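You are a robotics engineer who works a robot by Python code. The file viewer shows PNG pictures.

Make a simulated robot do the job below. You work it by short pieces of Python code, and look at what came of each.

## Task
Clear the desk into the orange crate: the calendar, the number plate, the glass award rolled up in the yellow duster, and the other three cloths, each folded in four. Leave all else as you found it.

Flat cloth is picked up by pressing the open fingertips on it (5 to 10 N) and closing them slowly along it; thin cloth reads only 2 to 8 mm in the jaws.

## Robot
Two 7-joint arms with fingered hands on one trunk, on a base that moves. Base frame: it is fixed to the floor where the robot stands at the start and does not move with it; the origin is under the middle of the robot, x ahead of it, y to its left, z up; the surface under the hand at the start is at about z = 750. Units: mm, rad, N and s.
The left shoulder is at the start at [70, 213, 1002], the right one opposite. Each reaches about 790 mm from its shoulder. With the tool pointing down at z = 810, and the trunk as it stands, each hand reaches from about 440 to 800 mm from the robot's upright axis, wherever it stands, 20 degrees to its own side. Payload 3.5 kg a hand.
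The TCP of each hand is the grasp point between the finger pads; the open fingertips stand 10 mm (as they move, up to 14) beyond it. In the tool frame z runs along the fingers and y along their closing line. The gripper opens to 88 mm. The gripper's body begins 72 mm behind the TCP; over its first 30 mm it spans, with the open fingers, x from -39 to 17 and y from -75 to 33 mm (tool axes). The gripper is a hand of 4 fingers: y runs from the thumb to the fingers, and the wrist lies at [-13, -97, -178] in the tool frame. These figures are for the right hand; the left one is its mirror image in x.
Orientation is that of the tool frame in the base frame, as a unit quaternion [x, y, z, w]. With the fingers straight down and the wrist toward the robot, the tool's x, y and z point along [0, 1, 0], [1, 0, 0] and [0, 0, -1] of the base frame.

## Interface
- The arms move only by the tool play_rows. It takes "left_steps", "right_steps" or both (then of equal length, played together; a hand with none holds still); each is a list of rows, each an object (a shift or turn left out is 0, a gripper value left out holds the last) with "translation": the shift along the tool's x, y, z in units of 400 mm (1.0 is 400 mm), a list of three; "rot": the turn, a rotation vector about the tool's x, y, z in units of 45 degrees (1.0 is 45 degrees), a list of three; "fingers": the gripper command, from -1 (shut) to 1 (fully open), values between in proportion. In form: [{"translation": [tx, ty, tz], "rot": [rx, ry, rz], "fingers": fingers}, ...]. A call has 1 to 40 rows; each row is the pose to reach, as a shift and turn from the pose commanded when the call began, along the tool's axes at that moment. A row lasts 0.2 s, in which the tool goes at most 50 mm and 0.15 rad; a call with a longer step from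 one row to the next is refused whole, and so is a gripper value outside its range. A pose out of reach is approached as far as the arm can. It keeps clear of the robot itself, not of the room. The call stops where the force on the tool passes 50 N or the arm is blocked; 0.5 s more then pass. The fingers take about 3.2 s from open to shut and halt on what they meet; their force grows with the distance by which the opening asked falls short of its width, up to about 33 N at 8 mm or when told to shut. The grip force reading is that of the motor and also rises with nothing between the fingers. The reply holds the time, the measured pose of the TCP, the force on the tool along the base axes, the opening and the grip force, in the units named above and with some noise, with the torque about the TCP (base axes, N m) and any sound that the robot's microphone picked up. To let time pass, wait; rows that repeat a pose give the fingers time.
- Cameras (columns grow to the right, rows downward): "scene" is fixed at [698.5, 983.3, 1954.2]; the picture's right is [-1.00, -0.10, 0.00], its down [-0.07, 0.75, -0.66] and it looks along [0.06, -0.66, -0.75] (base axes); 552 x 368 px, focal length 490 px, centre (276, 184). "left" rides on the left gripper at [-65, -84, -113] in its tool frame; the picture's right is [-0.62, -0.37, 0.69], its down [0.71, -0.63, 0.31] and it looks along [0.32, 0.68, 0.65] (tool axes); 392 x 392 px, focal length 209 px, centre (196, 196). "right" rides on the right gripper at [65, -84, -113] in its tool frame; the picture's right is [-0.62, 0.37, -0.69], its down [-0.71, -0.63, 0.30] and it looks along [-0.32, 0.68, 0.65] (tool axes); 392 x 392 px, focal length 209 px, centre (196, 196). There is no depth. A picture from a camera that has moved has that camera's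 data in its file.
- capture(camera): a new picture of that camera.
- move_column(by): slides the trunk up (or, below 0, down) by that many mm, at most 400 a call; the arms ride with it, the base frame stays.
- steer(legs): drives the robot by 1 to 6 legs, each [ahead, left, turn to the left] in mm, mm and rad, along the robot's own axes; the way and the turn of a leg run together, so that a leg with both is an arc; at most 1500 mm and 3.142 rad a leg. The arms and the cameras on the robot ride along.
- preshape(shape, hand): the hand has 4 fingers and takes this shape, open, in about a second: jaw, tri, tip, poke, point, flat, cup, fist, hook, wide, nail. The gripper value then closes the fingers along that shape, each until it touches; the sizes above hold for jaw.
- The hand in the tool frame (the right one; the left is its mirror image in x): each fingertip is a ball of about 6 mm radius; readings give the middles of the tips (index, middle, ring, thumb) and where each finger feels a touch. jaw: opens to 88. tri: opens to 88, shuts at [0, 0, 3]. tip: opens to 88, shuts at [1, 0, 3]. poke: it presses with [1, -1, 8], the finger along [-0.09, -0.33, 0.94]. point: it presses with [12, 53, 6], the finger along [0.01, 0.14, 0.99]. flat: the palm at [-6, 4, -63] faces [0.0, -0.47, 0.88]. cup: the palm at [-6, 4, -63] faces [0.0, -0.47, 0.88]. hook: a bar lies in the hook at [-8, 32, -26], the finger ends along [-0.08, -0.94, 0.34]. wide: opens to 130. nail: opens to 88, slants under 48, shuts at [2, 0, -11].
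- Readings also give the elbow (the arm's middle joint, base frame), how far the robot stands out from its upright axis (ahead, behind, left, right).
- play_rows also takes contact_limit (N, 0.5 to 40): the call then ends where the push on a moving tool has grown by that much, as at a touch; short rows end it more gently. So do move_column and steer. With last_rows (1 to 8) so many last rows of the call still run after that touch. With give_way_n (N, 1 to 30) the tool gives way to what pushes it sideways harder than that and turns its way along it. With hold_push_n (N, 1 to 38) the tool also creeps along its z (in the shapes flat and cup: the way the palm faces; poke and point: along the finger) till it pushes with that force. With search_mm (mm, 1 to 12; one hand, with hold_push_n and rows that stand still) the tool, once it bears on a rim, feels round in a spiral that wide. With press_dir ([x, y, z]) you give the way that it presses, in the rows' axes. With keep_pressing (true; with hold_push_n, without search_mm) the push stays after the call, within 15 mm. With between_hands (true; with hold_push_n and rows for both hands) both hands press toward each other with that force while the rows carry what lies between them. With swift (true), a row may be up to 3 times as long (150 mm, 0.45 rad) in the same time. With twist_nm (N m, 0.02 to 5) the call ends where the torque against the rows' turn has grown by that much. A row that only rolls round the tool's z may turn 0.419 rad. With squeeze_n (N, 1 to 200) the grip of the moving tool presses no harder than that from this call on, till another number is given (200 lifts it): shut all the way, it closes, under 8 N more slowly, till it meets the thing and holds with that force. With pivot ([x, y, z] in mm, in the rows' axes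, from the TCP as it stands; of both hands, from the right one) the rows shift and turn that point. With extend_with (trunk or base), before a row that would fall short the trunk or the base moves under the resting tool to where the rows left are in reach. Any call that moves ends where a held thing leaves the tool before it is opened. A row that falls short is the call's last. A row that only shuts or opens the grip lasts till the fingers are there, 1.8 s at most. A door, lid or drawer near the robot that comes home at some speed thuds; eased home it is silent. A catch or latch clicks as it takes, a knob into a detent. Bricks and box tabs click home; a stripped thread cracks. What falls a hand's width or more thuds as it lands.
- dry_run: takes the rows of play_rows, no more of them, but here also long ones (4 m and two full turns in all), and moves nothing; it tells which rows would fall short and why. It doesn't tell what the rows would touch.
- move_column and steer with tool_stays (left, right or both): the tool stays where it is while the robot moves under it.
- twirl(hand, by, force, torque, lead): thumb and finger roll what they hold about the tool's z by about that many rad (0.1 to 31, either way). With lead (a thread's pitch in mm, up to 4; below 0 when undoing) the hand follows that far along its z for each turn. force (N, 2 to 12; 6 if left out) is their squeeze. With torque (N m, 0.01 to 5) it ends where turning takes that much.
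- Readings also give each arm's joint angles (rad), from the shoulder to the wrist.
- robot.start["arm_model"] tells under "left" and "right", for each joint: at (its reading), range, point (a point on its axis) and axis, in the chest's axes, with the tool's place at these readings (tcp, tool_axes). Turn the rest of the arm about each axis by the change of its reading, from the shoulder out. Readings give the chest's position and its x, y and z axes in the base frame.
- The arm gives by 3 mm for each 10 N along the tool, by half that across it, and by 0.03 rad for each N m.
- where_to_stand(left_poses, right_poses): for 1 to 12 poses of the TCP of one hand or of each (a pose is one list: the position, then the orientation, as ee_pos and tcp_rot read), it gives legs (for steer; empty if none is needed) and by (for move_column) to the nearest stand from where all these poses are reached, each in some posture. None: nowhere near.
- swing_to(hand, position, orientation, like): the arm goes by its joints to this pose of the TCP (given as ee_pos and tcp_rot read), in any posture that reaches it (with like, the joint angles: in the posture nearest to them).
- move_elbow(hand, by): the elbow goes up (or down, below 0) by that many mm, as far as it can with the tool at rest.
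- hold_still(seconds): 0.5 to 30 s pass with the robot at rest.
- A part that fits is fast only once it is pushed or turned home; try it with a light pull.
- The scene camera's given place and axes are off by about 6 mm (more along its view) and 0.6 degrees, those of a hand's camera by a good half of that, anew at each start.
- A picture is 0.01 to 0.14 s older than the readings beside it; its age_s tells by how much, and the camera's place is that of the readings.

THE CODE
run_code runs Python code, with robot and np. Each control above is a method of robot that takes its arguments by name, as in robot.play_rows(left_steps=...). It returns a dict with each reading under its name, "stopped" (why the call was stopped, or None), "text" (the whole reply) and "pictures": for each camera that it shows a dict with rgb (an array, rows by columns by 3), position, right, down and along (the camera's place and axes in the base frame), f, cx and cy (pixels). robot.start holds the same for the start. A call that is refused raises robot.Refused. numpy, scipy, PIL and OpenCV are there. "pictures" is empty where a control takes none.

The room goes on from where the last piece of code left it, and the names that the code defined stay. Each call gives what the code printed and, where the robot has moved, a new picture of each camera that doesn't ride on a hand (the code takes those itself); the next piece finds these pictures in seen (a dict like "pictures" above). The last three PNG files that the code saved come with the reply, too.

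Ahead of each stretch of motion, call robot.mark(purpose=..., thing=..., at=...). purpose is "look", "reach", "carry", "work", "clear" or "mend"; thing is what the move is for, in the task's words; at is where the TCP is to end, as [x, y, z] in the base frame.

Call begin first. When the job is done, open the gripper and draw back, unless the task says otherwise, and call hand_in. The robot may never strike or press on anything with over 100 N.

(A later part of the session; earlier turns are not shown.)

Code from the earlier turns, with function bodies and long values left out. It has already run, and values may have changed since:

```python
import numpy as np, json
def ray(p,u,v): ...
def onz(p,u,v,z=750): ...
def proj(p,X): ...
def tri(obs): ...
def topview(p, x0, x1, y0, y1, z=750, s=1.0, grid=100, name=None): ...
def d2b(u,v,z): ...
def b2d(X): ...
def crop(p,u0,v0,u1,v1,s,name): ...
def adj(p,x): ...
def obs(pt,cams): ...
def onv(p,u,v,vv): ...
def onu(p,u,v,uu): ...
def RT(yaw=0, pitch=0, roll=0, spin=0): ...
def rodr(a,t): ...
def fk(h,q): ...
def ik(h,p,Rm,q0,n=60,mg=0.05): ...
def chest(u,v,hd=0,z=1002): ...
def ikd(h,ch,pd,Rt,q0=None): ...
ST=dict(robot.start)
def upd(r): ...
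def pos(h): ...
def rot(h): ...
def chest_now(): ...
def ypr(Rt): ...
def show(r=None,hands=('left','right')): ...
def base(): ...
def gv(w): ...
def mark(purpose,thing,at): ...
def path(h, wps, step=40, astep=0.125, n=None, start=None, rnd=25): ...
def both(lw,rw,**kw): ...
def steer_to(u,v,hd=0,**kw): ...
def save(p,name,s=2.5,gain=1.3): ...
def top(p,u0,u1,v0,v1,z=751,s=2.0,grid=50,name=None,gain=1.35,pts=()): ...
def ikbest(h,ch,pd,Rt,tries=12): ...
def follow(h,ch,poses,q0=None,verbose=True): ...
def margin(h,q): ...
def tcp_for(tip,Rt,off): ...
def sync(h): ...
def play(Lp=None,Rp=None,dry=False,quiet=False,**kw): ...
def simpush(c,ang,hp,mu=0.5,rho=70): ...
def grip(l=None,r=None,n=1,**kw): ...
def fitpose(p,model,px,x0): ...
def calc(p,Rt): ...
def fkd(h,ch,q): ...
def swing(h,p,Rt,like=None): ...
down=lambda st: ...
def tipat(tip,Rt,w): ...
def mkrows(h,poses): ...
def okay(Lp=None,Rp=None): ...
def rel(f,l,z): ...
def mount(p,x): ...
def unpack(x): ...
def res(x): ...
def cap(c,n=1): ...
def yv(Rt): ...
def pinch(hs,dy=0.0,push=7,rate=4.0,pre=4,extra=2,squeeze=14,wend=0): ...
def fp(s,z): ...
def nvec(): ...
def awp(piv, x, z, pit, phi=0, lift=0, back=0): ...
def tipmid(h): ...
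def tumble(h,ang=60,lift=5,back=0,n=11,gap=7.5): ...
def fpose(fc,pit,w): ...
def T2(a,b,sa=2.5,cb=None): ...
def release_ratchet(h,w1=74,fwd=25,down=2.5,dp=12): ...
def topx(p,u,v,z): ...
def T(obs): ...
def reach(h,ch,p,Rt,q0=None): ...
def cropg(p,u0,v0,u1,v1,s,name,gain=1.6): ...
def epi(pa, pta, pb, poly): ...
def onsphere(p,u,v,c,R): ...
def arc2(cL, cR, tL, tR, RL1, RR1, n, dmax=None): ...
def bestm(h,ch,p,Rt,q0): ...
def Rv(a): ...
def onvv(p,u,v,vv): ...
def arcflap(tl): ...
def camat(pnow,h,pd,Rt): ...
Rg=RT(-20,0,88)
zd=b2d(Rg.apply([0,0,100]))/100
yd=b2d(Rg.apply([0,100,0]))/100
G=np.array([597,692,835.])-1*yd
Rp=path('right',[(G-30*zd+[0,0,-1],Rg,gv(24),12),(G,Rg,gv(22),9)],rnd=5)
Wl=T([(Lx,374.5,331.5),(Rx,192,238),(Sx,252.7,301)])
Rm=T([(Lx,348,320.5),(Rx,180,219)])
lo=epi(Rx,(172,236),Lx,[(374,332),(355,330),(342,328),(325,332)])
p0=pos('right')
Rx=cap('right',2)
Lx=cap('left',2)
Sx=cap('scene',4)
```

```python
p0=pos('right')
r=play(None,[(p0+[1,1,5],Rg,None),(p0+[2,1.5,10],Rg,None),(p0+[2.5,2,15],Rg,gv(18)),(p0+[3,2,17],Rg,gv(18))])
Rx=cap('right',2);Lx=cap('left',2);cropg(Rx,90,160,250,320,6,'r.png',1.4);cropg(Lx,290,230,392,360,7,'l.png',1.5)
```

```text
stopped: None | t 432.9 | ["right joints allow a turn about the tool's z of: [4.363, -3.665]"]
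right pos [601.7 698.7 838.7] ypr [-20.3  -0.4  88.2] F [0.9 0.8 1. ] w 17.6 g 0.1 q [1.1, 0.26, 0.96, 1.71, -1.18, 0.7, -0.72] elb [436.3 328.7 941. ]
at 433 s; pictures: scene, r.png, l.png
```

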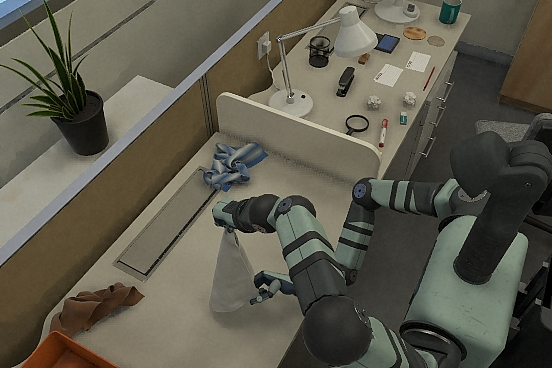

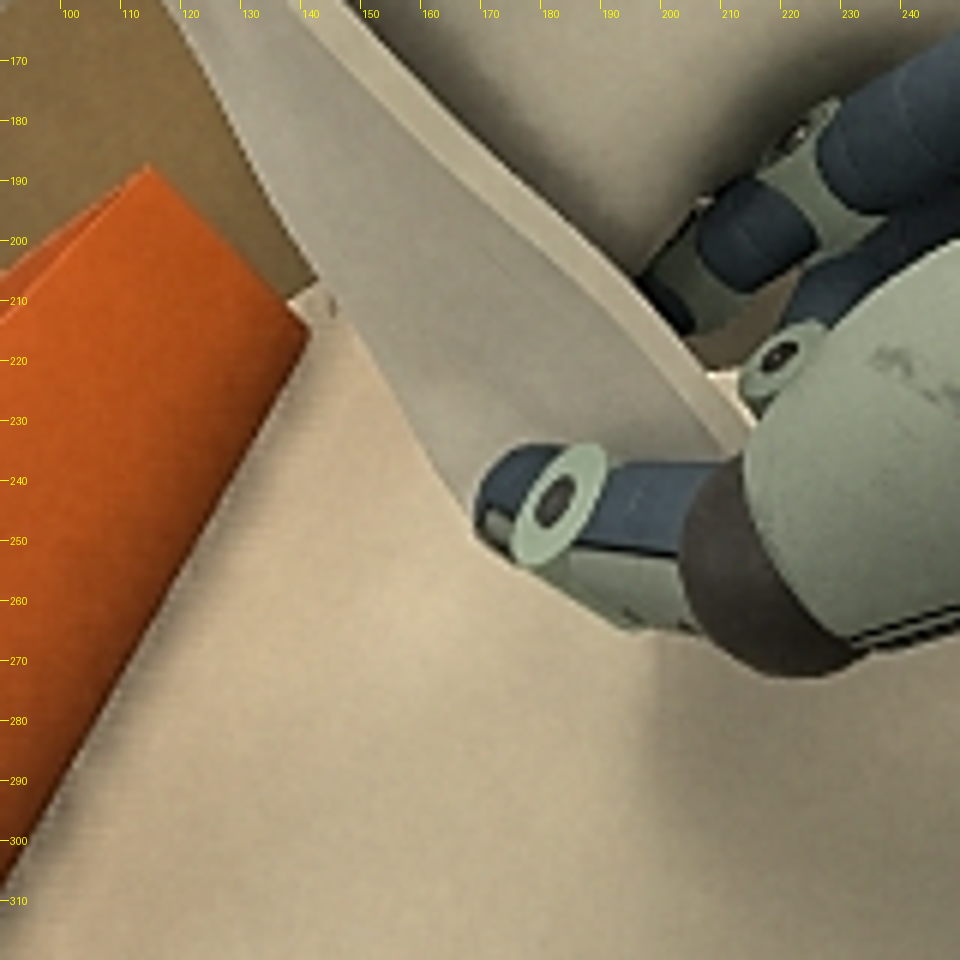

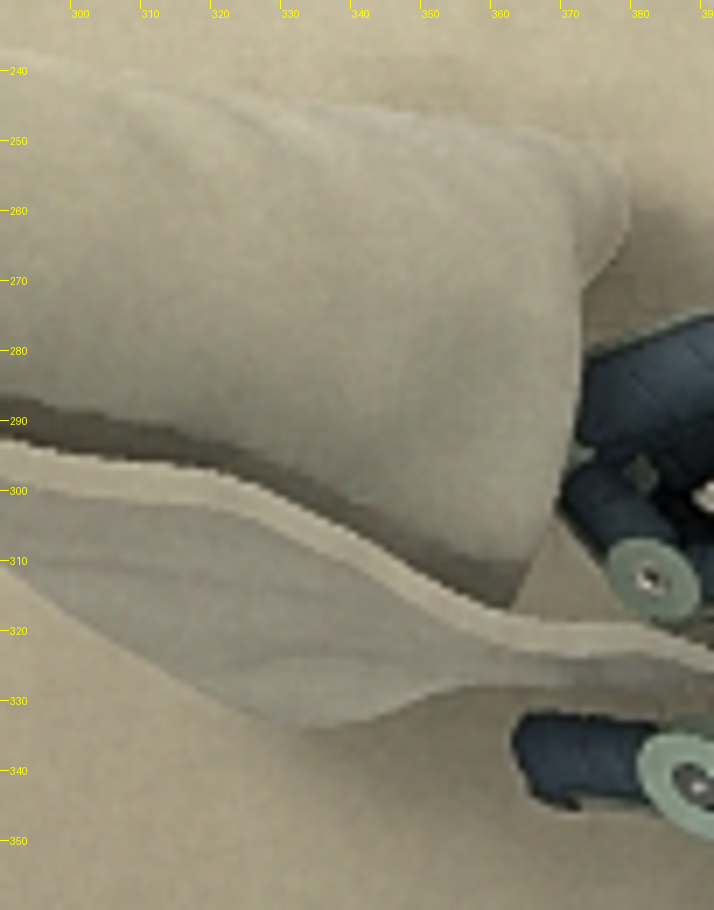

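```python
r=grip(r=-1,n=1,squeeze_n=10)
mark('work','white cloth',(585,475,1060))
Lp,Rp=arc2(pos('left'),pos('right'),(585,726,1060),(585,474,1060),RT(0,0,-10),RT(0,0,15),14,dmax=14)
ok=okay(Lp,Rp)
if ok:
    r=play(Lp,Rp)
    Lx=cap('left',2);Sx=cap('scene',4);Rx=cap('right',2)
    save(Lx,'l.png');cropg(Sx,200,150,360,340,5,'s.png',1.3);save(Rx,'r.png')
```

```text
stopped: None | t 435.2 | ["right joints allow a turn about the tool's z of: [4.363, -3.665]"]
right pos [601.5 698.7 838.5] ypr [-20.3  -0.4  88.2] F [0.9 0.9 1.1] w 0.0 g 10.3 q [1.1, 0.27, 0.96, 1.71, -1.18, 0.7, -0.72] elb [436.3 328.6 939.9]
[[1.3, 4.4, 4.2], [-7.0, -3.1, -44.7], [-20.5, -6.2, -49.9], [-0.2, -6.7, 4.2]] None [-0.04, 0.11, -0.02]
dry 14 every row is in reach
left fingertips at the last pose, as now bent (base frame): [[821.0, 435.0, 1057.0], [827.0, 455.0, 1107.0], [831.0, 468.0, 1110.0], [822.0, 444.0, 1056.0]]
right fingertips at the last pose, as now bent (base frame): [[728.0, 208.0, 1057.0], [712.0, 193.0, 1101.0], [704.0, 180.0, 1103.0], [716.0, 212.0, 1057.0]]
stopped: None | t 438.6 | ["left joints allow a turn about the tool's z of: [4.189, -1.571]", "right joints allow a turn about the tool's z of: [1.745, -4.189]"]
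left pos [ 585.3  726.  1060.1] ypr [  0.    0.3 -10.1] F [-0.  -0.4 -0.2] w 0.0 g 10.2 q [2.75, 0.58, 0.85, 2.08, 0.86, -0.21, -0.05] elb [ 294.5  951.7 1317.2]
right pos [ 584.3  473.6 1061.1] ypr [-0.1  0.3 15. ] F [0.6 0.7 0.3] w 0.0 g 10.2 q [2.69, 0.67, 0.94, 2.1, 0.91, -0.18, -0.02] elb [ 307.1  218.4 1298.9]
at 439 s; pictures: scene, l.png, s.png, r.png
```

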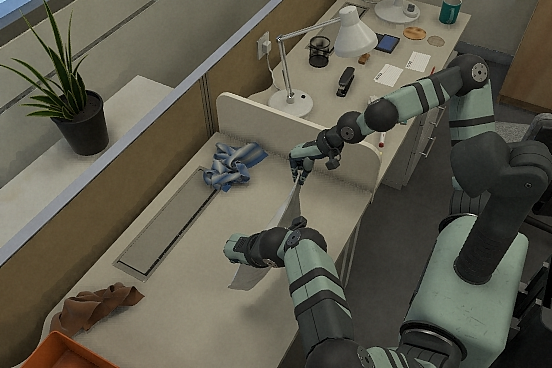

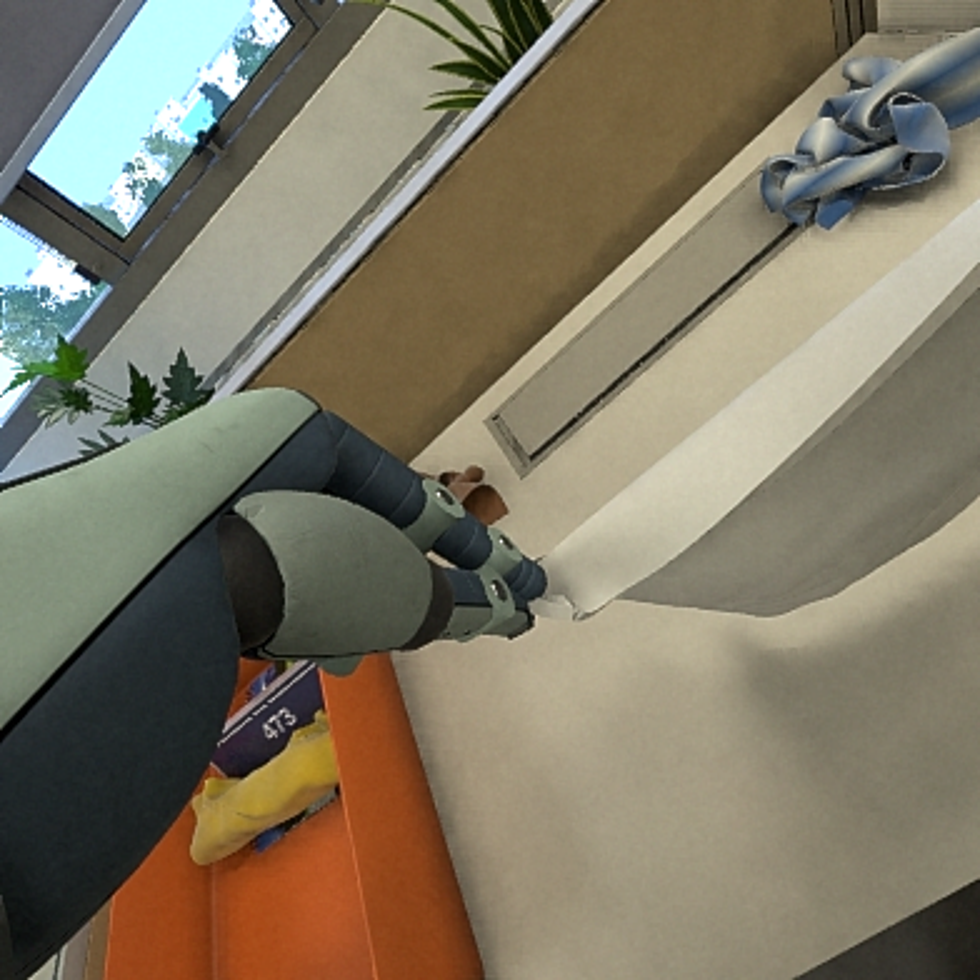

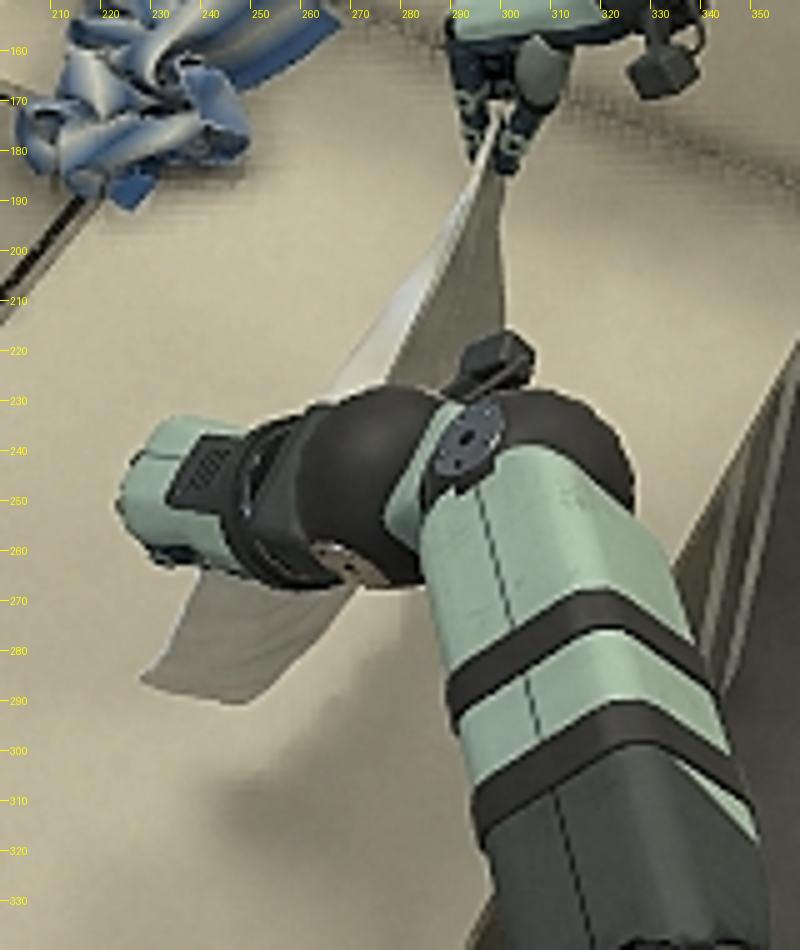

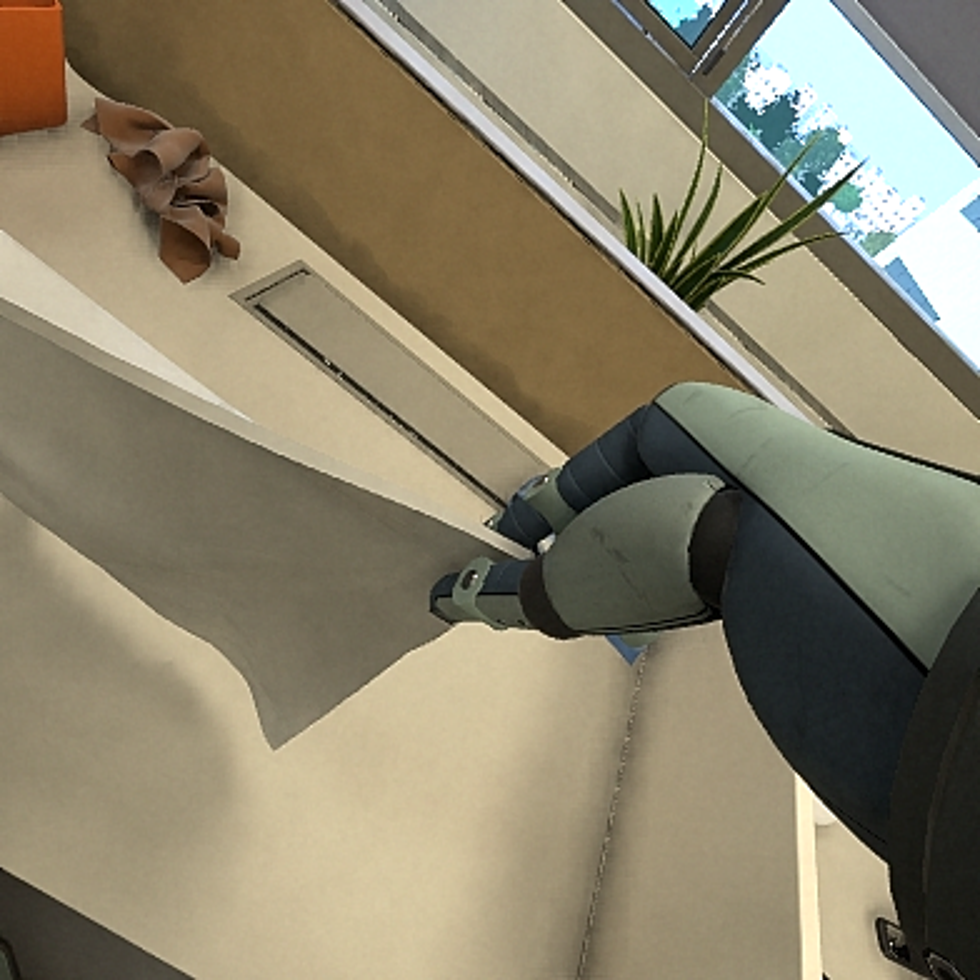

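```python
import inspect
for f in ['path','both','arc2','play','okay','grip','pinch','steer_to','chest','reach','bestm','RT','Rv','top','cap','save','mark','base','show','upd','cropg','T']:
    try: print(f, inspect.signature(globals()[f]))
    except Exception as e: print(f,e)
print(pos('left'),pos('right'),base())
Sx=cap('scene',3);Lx=cap('left',3);Rx=cap('right',3)
save(Sx,'s.png');save(Lx,'l.png');save(Rx,'r.png')
```

```text
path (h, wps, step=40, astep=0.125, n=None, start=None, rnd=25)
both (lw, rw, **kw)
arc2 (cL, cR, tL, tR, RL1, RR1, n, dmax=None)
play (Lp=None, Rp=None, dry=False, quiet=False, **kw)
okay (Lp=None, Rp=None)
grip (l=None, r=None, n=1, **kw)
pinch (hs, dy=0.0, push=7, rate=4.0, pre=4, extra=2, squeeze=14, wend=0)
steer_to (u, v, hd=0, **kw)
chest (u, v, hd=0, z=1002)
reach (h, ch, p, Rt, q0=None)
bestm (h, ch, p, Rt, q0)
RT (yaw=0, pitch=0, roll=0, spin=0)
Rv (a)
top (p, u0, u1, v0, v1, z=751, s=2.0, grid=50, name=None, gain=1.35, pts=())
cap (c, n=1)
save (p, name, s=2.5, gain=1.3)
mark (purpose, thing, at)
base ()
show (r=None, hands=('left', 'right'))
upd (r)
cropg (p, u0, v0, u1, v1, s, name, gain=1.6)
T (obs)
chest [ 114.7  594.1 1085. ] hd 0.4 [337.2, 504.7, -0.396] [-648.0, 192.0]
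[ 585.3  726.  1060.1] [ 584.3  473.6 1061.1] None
at 441 s; pictures: s.png, l.png, r.png
```

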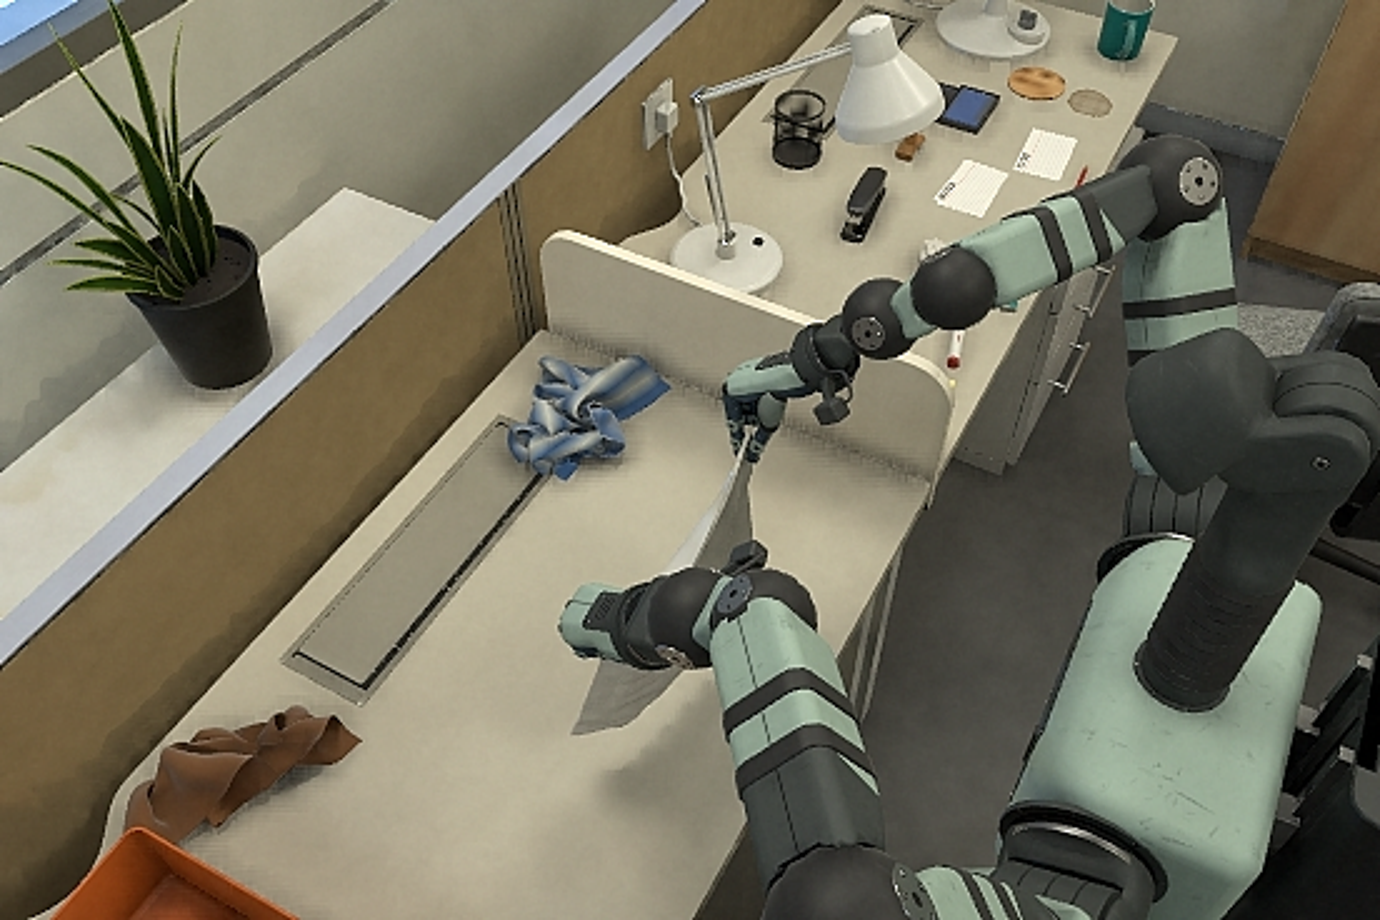

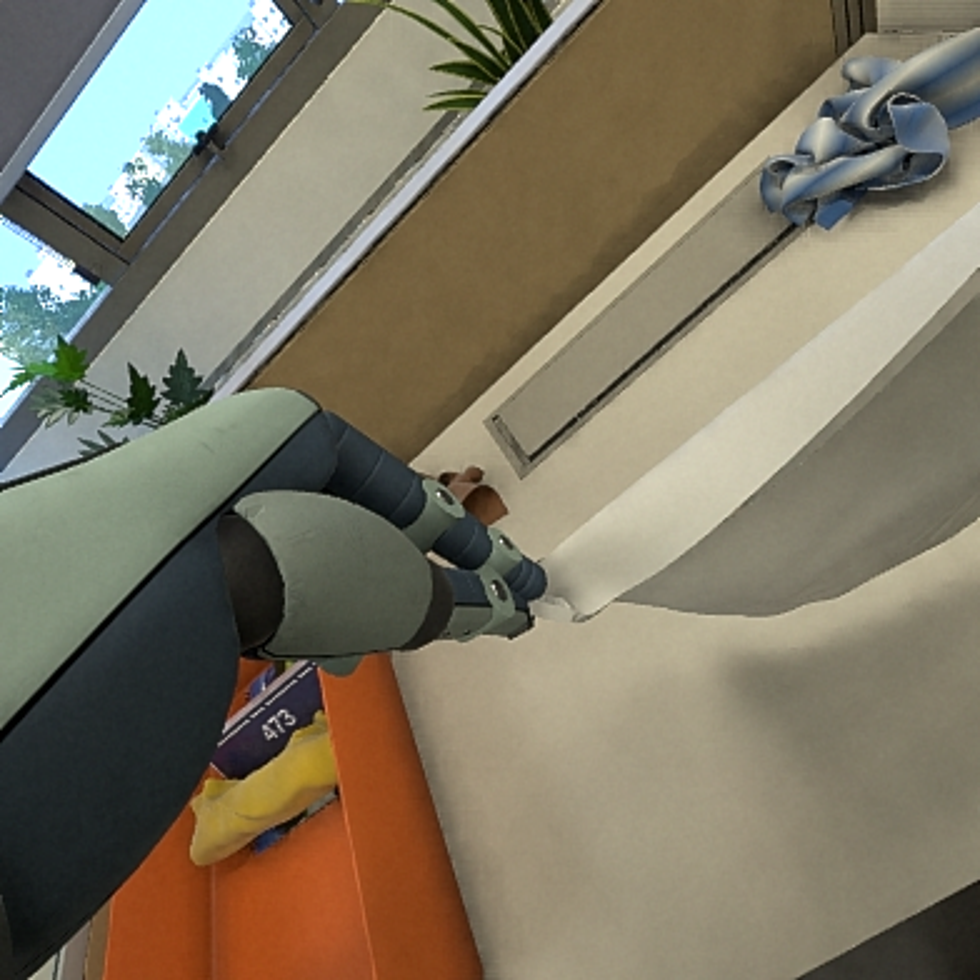

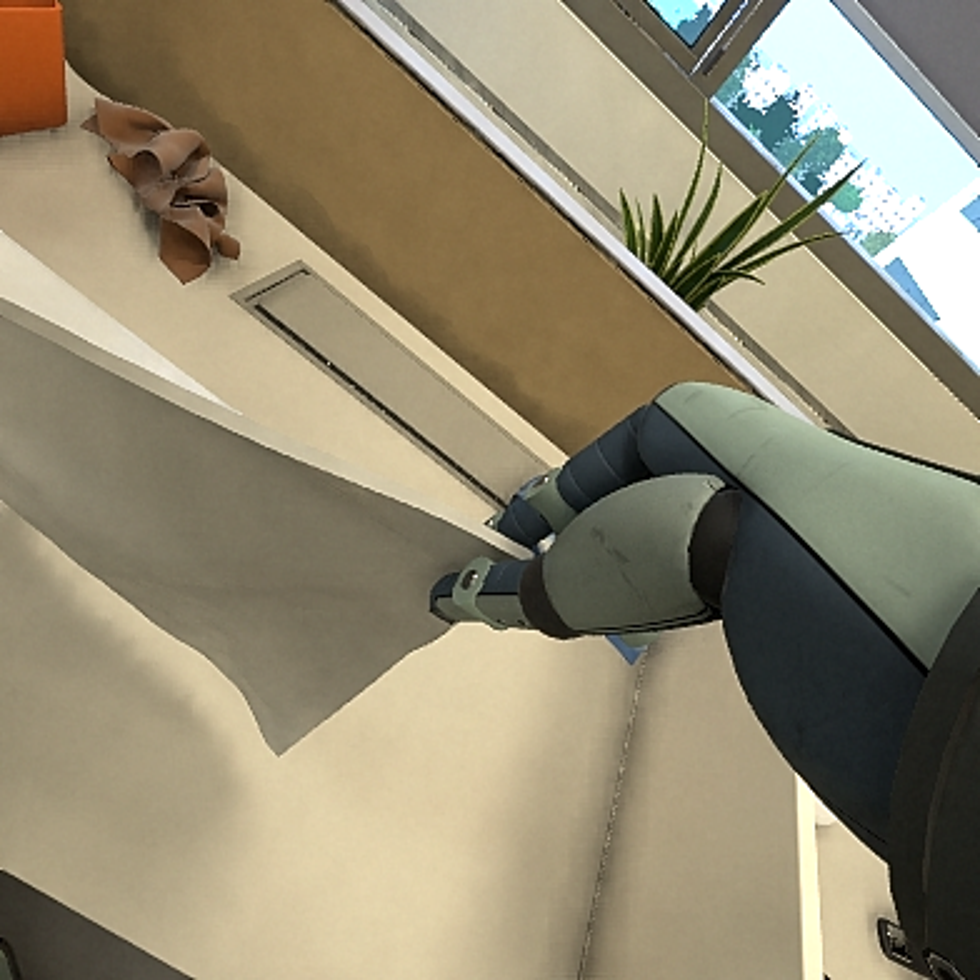

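```python
for zc in (1085,1000):
  for bu in (40,):
    ch=chest(bu,594,0,zc)
    print('--- chest',bu,zc)
    for h,v in (('left',726),('right',474)):
        for p,Rt in (((435,v,900),RT(0,0,0)),((600,v,830),RT(0,0,0)),((760,v,800),RT(0,0,0)),((650,v,880),RT(0,20,0)),((530,v,775),RT(0,40,0)),((490,v,790),RT(0,40,0))):
            print(h,p,end=' '); r=reach(h,ch,p,Rt)
print(ST['left_joint angles'],ST['right_joint angles'])
```

```text
--- chest 40 1085
left (435, 726, 900) left [435 726 900] err 4.1 1.0 [2.1, 0.57, 1.27, 2.46, 1.42, 0.32, 0.31] margin 0.05 j4
left (600, 726, 830) left [600 726 830] err 0.0 0.0 [2.11, 0.3, 0.66, 1.78, 0.65, 0.27, -0.18] margin 0.70 j2
left (760, 726, 800) left [760 726 800] err 0.2 0.0 [1.67, -0.0, 0.58, 0.64, 0.51, -0.27, -0.47] margin 0.40 j2
left (650, 726, 880) left [650 726 880] err 0.1 0.0 [2.14, 0.32, 0.64, 1.82, 0.57, 0.61, -0.2] margin 0.70 j4
left (530, 726, 775) left [530 726 775] err 0.0 0.0 [1.52, 0.41, 0.84, 2.07, 1.05, 1.71, 0.14] margin 0.29 j6
left (490, 726, 790) left [490 726 790] err 0.0 0.0 [1.38, 0.57, 1.04, 2.24, 1.05, 1.85, -0.08] margin 0.15 j6
right (435, 474, 900) right [435 474 900] err 1.9 0.5 [2.11, 0.51, 1.27, 2.46, 1.42, 0.32, 0.37] margin 0.05 j4
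right (600, 474, 830) right [600 474 830] err 0.0 0.0 [2.07, 0.3, 0.73, 1.76, 0.72, 0.28, -0.18] margin 0.70 j2
right (760, 474, 800) right [760 474 800] err 0.0 0.0 [1.65, -0.03, 0.63, 0.58, 0.56, -0.27, -0.52] margin 0.37 j2
right (650, 474, 880) right [650 474 880] err 0.1 0.0 [2.1, 0.32, 0.72, 1.8, 0.64, 0.63, -0.2] margin 0.72 j4
right (530, 474, 775) right [530 474 775] err 0.0 0.0 [1.45, 0.42, 0.96, 2.05, 1.14, 1.73, 0.12] margin 0.28 j6
right (490, 474, 790) right [490 474 790] err 0.1 0.0 [1.33, 0.56, 1.1, 2.22, 1.05, 1.86, -0.14] margin 0.15 j6
--- chest 40 1000
left (435, 726, 900) left [435 726 900] err 0.0 0.0 [2.76, 0.47, 0.87, 2.45, 0.94, -0.01, 0.24] margin 0.06 j4
left (600, 726, 830) left [600 726 830] err 0.0 0.0 [2.31, 0.33, 0.7, 1.81, 0.73, 0.08, -0.17] margin 0.66 j1
left (760, 726, 800) left [760 726 800] err 0.0 0.0 [1.87, 0.02, 0.6, 0.74, 0.6, -0.36, -0.48] margin 0.42 j2
left (650, 726, 880) left [650 726 880] err 0.2 0.0 [2.34, 0.34, 0.7, 1.84, 0.67, 0.42, -0.18] margin 0.63 j1
left (530, 726, 775) left [530 726 775] err 0.0 0.0 [1.4, 0.7, 1.39, 2.3, 1.2, 1.64, -0.23] margin 0.22 j4
left (490, 726, 790) left [490 726 790] err 17.8 9.1 [2.2, -0.35, 0.42, 2.44, 1.42, 1.04, 1.45] margin 0.05 j2
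right (435, 474, 900) right [435 474 900] err 0.0 0.0 [2.69, 0.46, 0.97, 2.43, 1.01, -0.02, 0.28] margin 0.08 j4
right (600, 474, 830) right [600 474 830] err 0.0 0.0 [2.27, 0.33, 0.78, 1.79, 0.81, 0.1, -0.17] margin 0.66 j5
right (760, 474, 800) right [760 474 800] err 0.0 0.0 [1.84, -0.01, 0.66, 0.68, 0.65, -0.35, -0.52] margin 0.39 j2
right (650, 474, 880) right [650 474 880] err 0.2 0.0 [2.3, 0.34, 0.78, 1.82, 0.75, 0.44, -0.18] margin 0.67 j1
right (530, 474, 775) right [530 474 775] err 10.5 5.4 [2.09, -0.35, 0.38, 2.25, 1.42, 1.07, 1.38] margin 0.05 j2
right (490, 474, 790) right [490 474 790] err 17.8 9.2 [2.21, -0.35, 0.47, 2.42, 1.42, 1.0, 1.41] margin 0.05 j2
[2.754, 0.581, 0.846, 2.082, 0.86, -0.209, -0.047] [2.691, 0.668, 0.941, 2.101, 0.906, -0.176, -0.021]
at 441 s; pictures: none, as the robot has not moved
```

```python
print(onsphere(Sx,572/2.5,733/2.5,pos('left'),275))
print(onsphere(Rx,280/2.5,755/2.5,pos('right'),262))
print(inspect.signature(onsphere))
print(onsphere(Lx,750/2.5,617/2.5,pos('left'),270))
```

```text
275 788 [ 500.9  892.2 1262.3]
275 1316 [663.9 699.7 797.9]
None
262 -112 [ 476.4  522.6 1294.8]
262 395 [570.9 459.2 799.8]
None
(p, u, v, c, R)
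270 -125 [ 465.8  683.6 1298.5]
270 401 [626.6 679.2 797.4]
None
at 441 s; pictures: none, as the robot has not moved
```

```python
mark('work','white cloth',(485,726,1060))
steer_to(15,594,0)
base(); print(pos('left'),pos('right'))
mark('work','white cloth',(390,727,890))
RL=lambda p: RT(0,p,-10); RR=lambda p: RT(0,p,15)
Lp,Rp=both([((400,727,1035),RL(-15),None),((385,727,980),RL(-20),None),((392,727,890),RL(-20),None)],
           [((400,472,1035),RR(-15),None),((385,472,980),RR(-20),None),((392,472,890),RR(-20),None)],step=25)
print(len(Lp),okay(Lp,Rp))
```

```text
stopped: None | t 442.8 | []
left pos [ 487.6  722.8 1059.5] ypr [ -0.4   0.3 -10.1] F [-0.2 -0.6 -0.3] w 0.0 g 10.2 q [2.75, 0.58, 0.84, 2.08, 0.86, -0.21, -0.05] elb [ 199.5  950.5 1317. ]
right pos [ 484.6  470.7 1060.7] ypr [-0.5  0.4 15. ] F [ 0.9  0.3 -0.1] w 0.0 g 10.0 q [2.69, 0.67, 0.94, 2.1, 0.9, -0.18, -0.02] elb [ 205.5  216.7 1299. ]
chest [  15.8  594.6 1084.9] hd -0.1 [244.2, 545.0, -0.403] [-648.0, 192.0]
chest [  15.8  594.6 1084.9] hd -0.1 [244.2, 545.0, -0.403] [-648.0, 192.0]
[ 487.6  722.8 1059.5] [ 484.6  470.7 1060.7]
dry 12 every row is in reach
left fingertips at the last pose, as now bent (base frame): [[643.0, 512.0, 888.0], [665.0, 525.0, 935.0], [670.0, 538.0, 939.0], [644.0, 522.0, 887.0]]
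right fingertips at the last pose, as now bent (base frame): [[548.0, 283.0, 885.0], [550.0, 258.0, 934.0], [544.0, 244.0, 937.0], [537.0, 286.0, 889.0]]
12 True
at 443 s; pictures: scene
```

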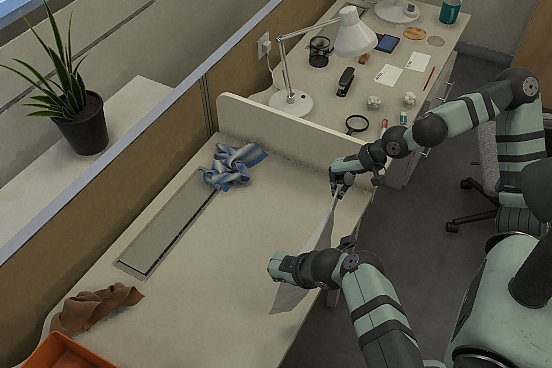

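```python
play(Lp,Rp)
Sx=cap('scene',3);Lx=cap('left',3);Rx=cap('right',3)
save(Sx,'s.png');save(Lx,'l.png');save(Rx,'r.png')
```

```text
stopped: None | t 449.0 | ["left joints allow a turn about the tool's z of: [3.84, -2.443]", "right joints allow a turn about the tool's z of: [3.316, -3.84]"]
left pos [392.  726.4 889.8] ypr [  0.1 -19.6  -9.8] F [-0.2 -0.3 -0.1] w 0.0 g 9.9 q [2.39, 0.65, 0.85, 2.36, 0.88, -0.02, 0.11] elb [ 267.2  967.3 1255.1]
right pos [391.5 472.3 889.8] ypr [ -0.3 -20.   15.1] F [0.5 0.8 0.2] w 0.0 g 9.9 q [2.38, 0.69, 0.83, 2.37, 0.82, -0.0, 0.13] elb [ 263.   211.6 1248.1]
at 449 s; pictures: scene, s.png, l.png, r.png
```

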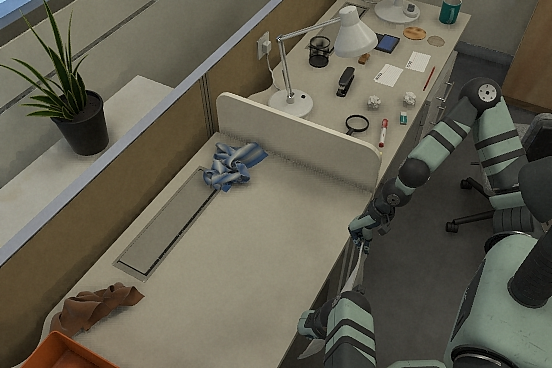

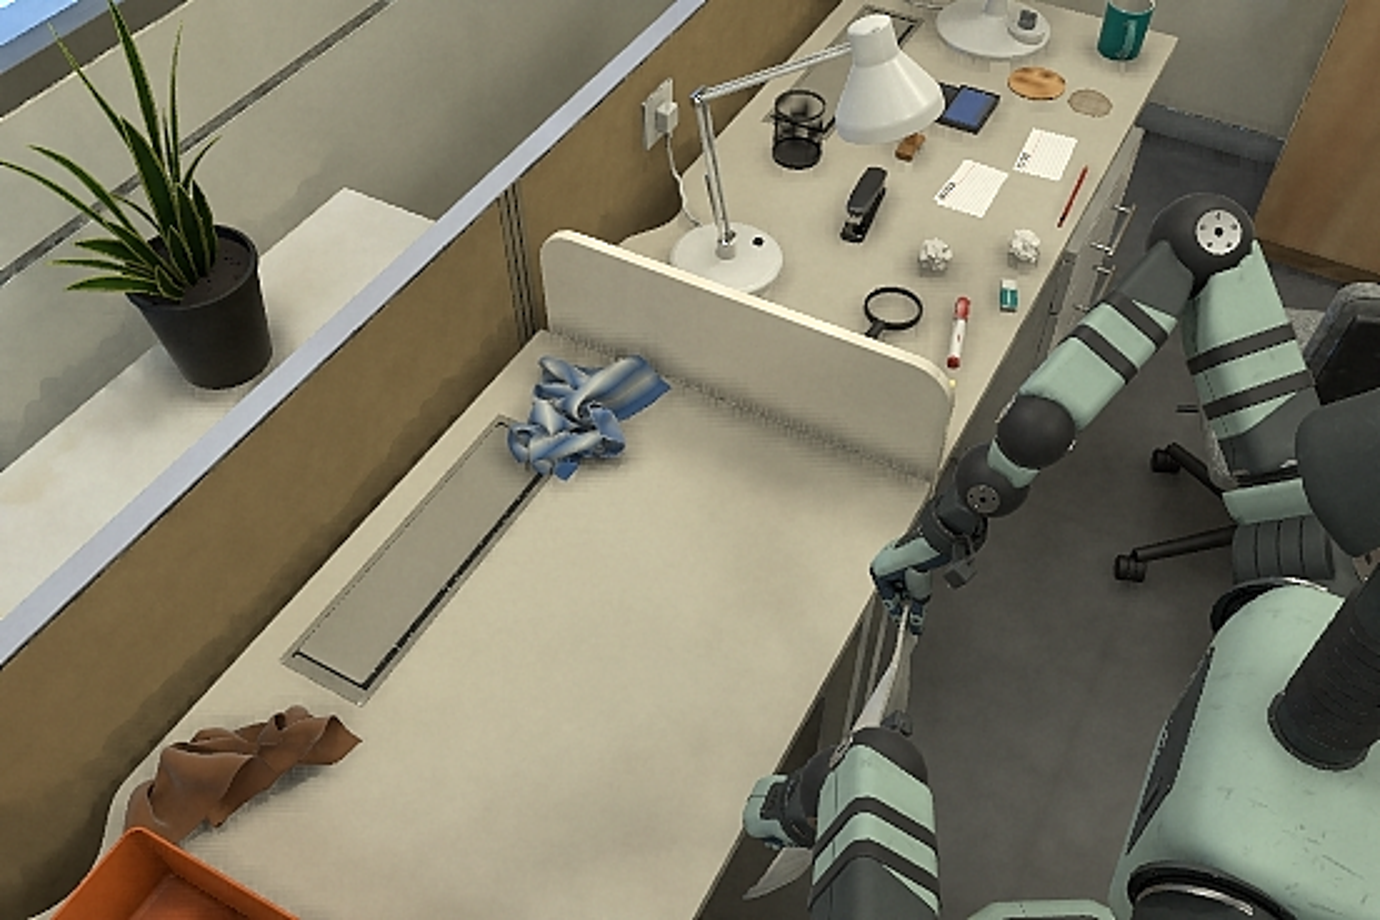

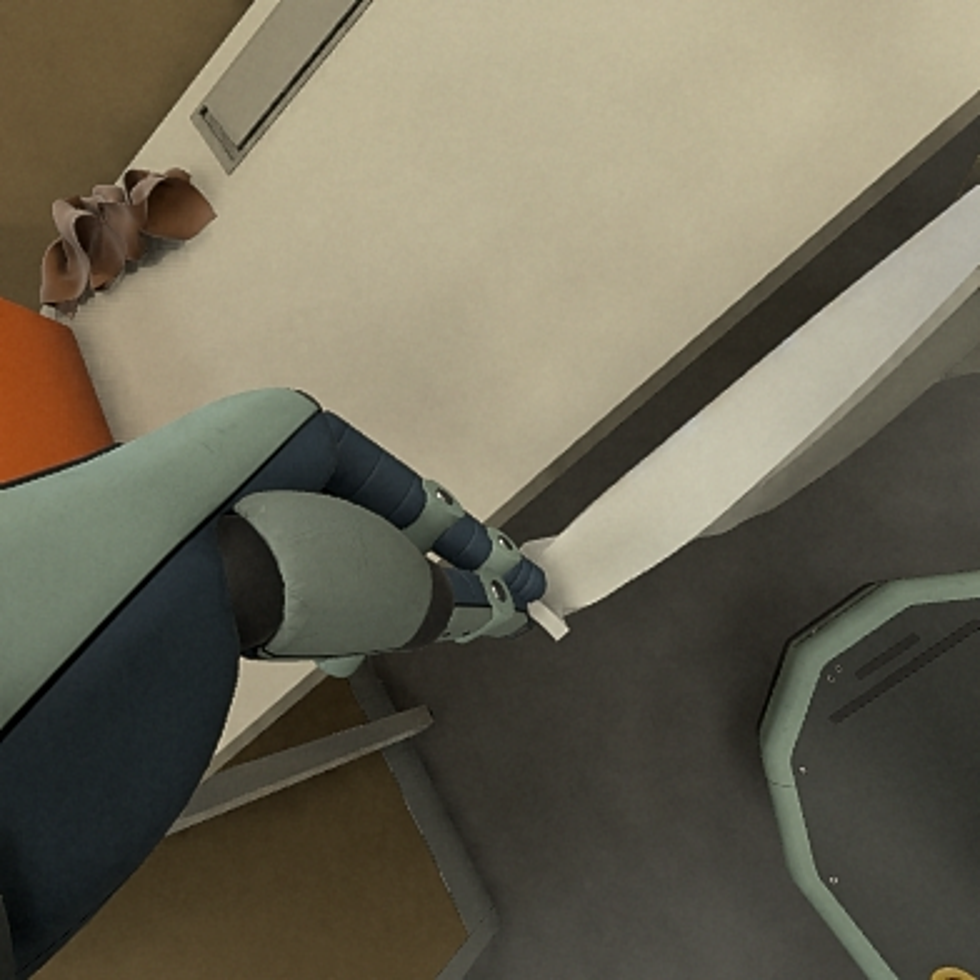

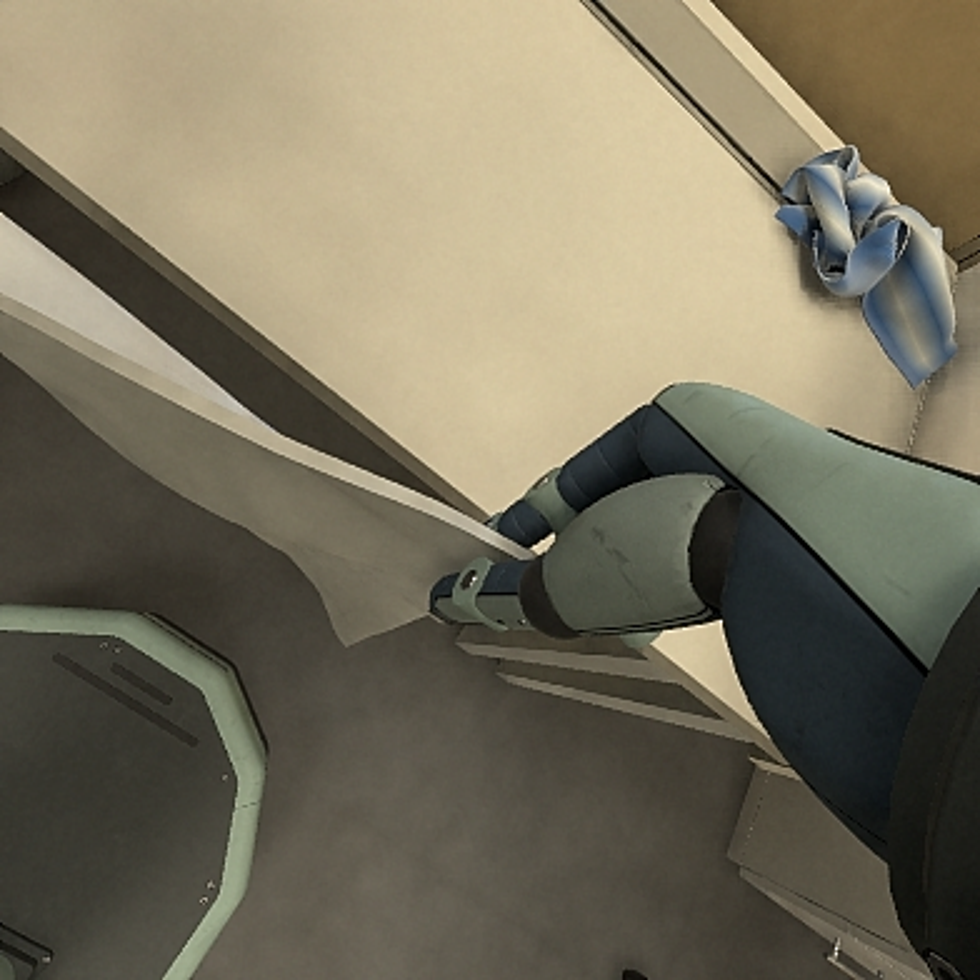

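```python
mark('work','white cloth',(735,727,830))
Lp,Rp=both([((480,727,850),RL(-20),None),((590,727,815),RL(-15),None),((735,727,830),RL(0),None)],
           [((480,472,850),RR(-20),None),((590,472,815),RR(-15),None),((735,472,830),RR(0),None)],step=22)
if okay(Lp,Rp):
    play(Lp,Rp)
    Sx=cap('scene',3);Lx=cap('left',3);Rx=cap('right',3)
    save(Sx,'s.png');save(Lx,'l.png');save(Rx,'r.png')
```

```text
dry 18 every row is in reach
left fingertips at the last pose, as now bent (base frame): [[960.0, 378.0, 826.0], [966.0, 397.0, 876.0], [969.0, 410.0, 879.0], [960.0, 387.0, 825.0]]
right fingertips at the last pose, as now bent (base frame): [[866.0, 149.0, 827.0], [852.0, 131.0, 876.0], [845.0, 118.0, 879.0], [854.0, 153.0, 827.0]]
stopped: None | t 453.9 | ["left joints allow a turn about the tool's z of: [0.698, -0.524]", "right joints allow a turn about the tool's z of: [0.524, -0.524]"]
left pos [735.3 726.4 829.3] ypr [ -0.1  -0.3 -10.2] F [-0.1 -0.4 -0.1] w 0.0 g 9.9 q [1.77, 0.15, 0.68, 0.82, 0.43, -0.27, -0.44] elb [ 376.5  833.2 1123. ]
right pos [735.1 473.3 830.2] ypr [-0.   0.1 15.1] F [0.6 0.5 0.5] w 0.0 g 10.4 q [1.76, 0.18, 0.72, 0.84, 0.38, -0.26, -0.42] elb [ 375.1  347.3 1119.9]
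at 454 s; pictures: scene, s.png, l.png, r.png
```

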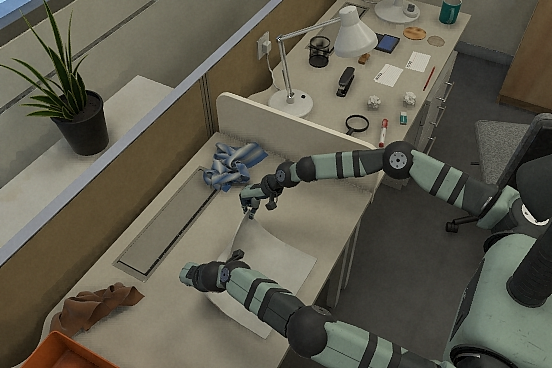

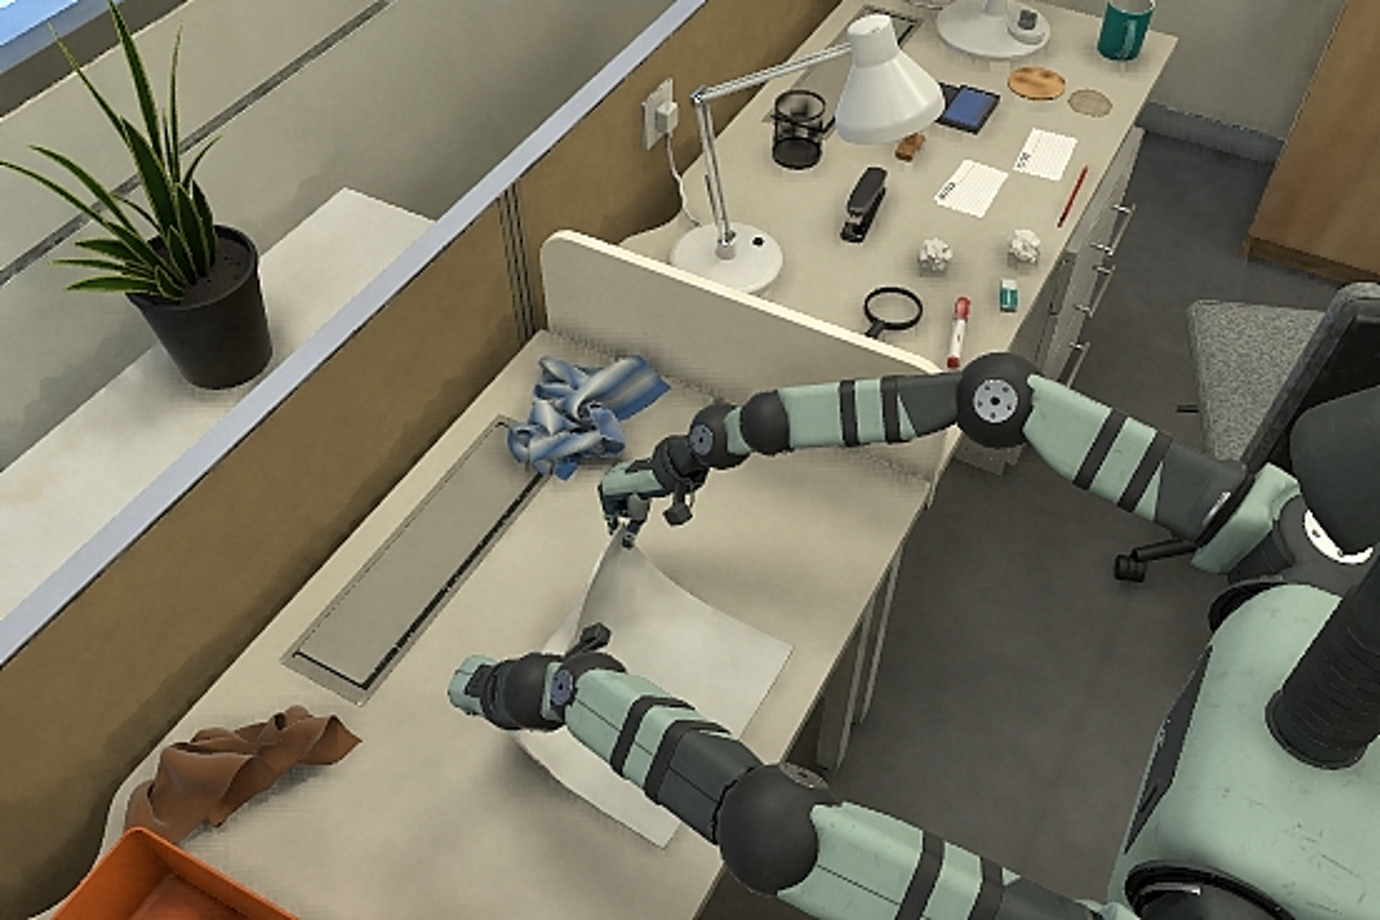

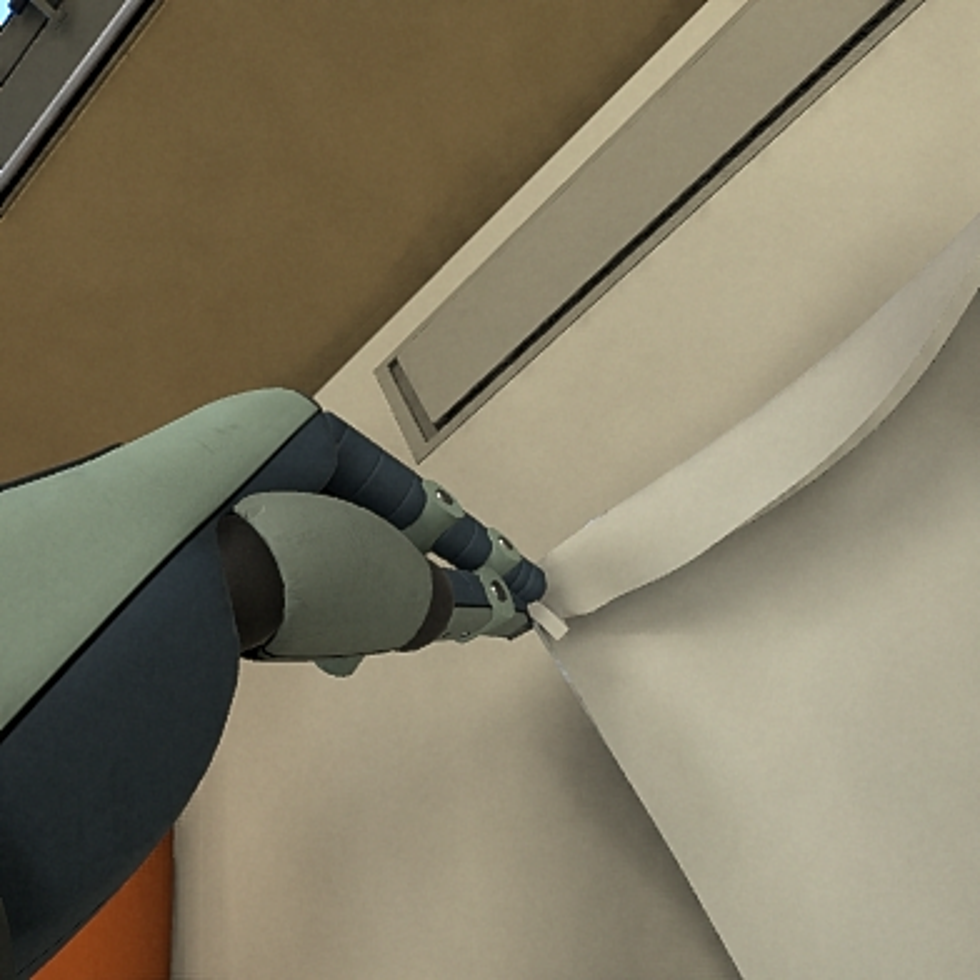

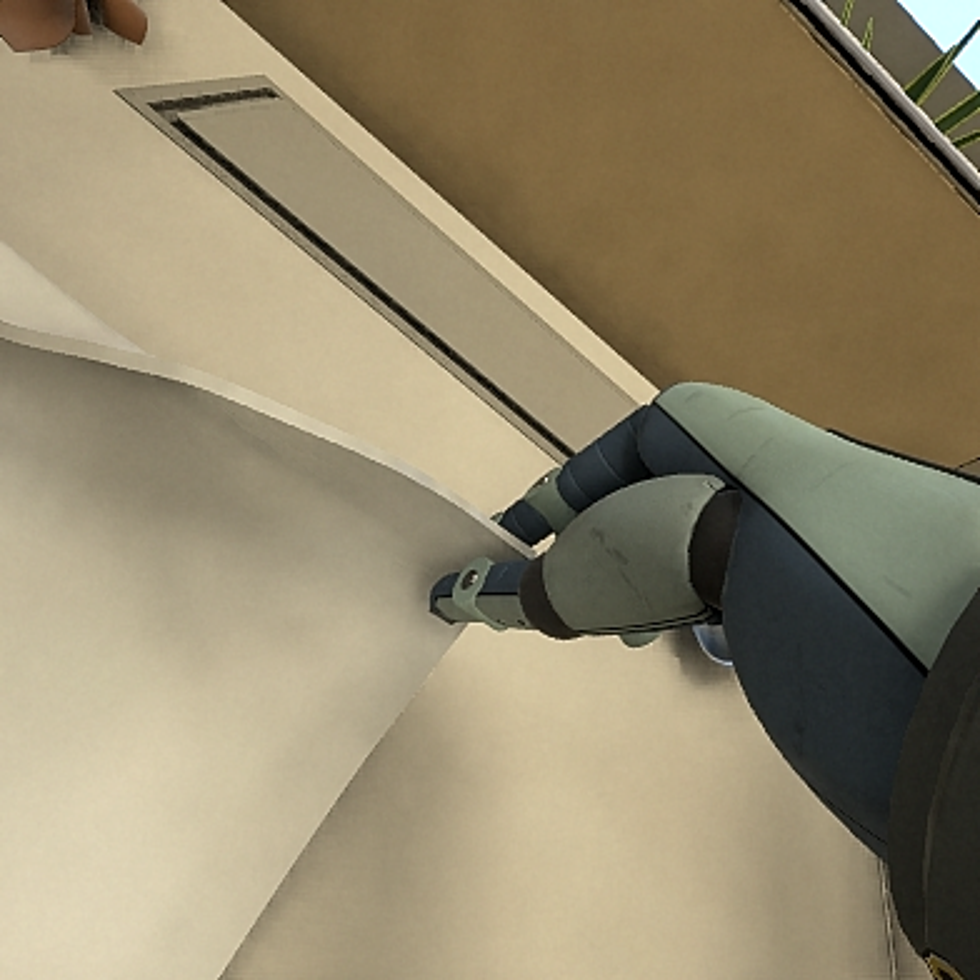

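```python
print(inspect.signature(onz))
for px in ((793,647),(665,847)):
    print(b2d(onz(Sx,px[0]/2.5,px[1]/2.5,753)))
top(Sx,430,830,400,800,z=753,s=2.0,name='t.png')
```

```text
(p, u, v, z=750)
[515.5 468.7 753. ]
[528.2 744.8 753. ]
at 454 s; pictures: t.png
```

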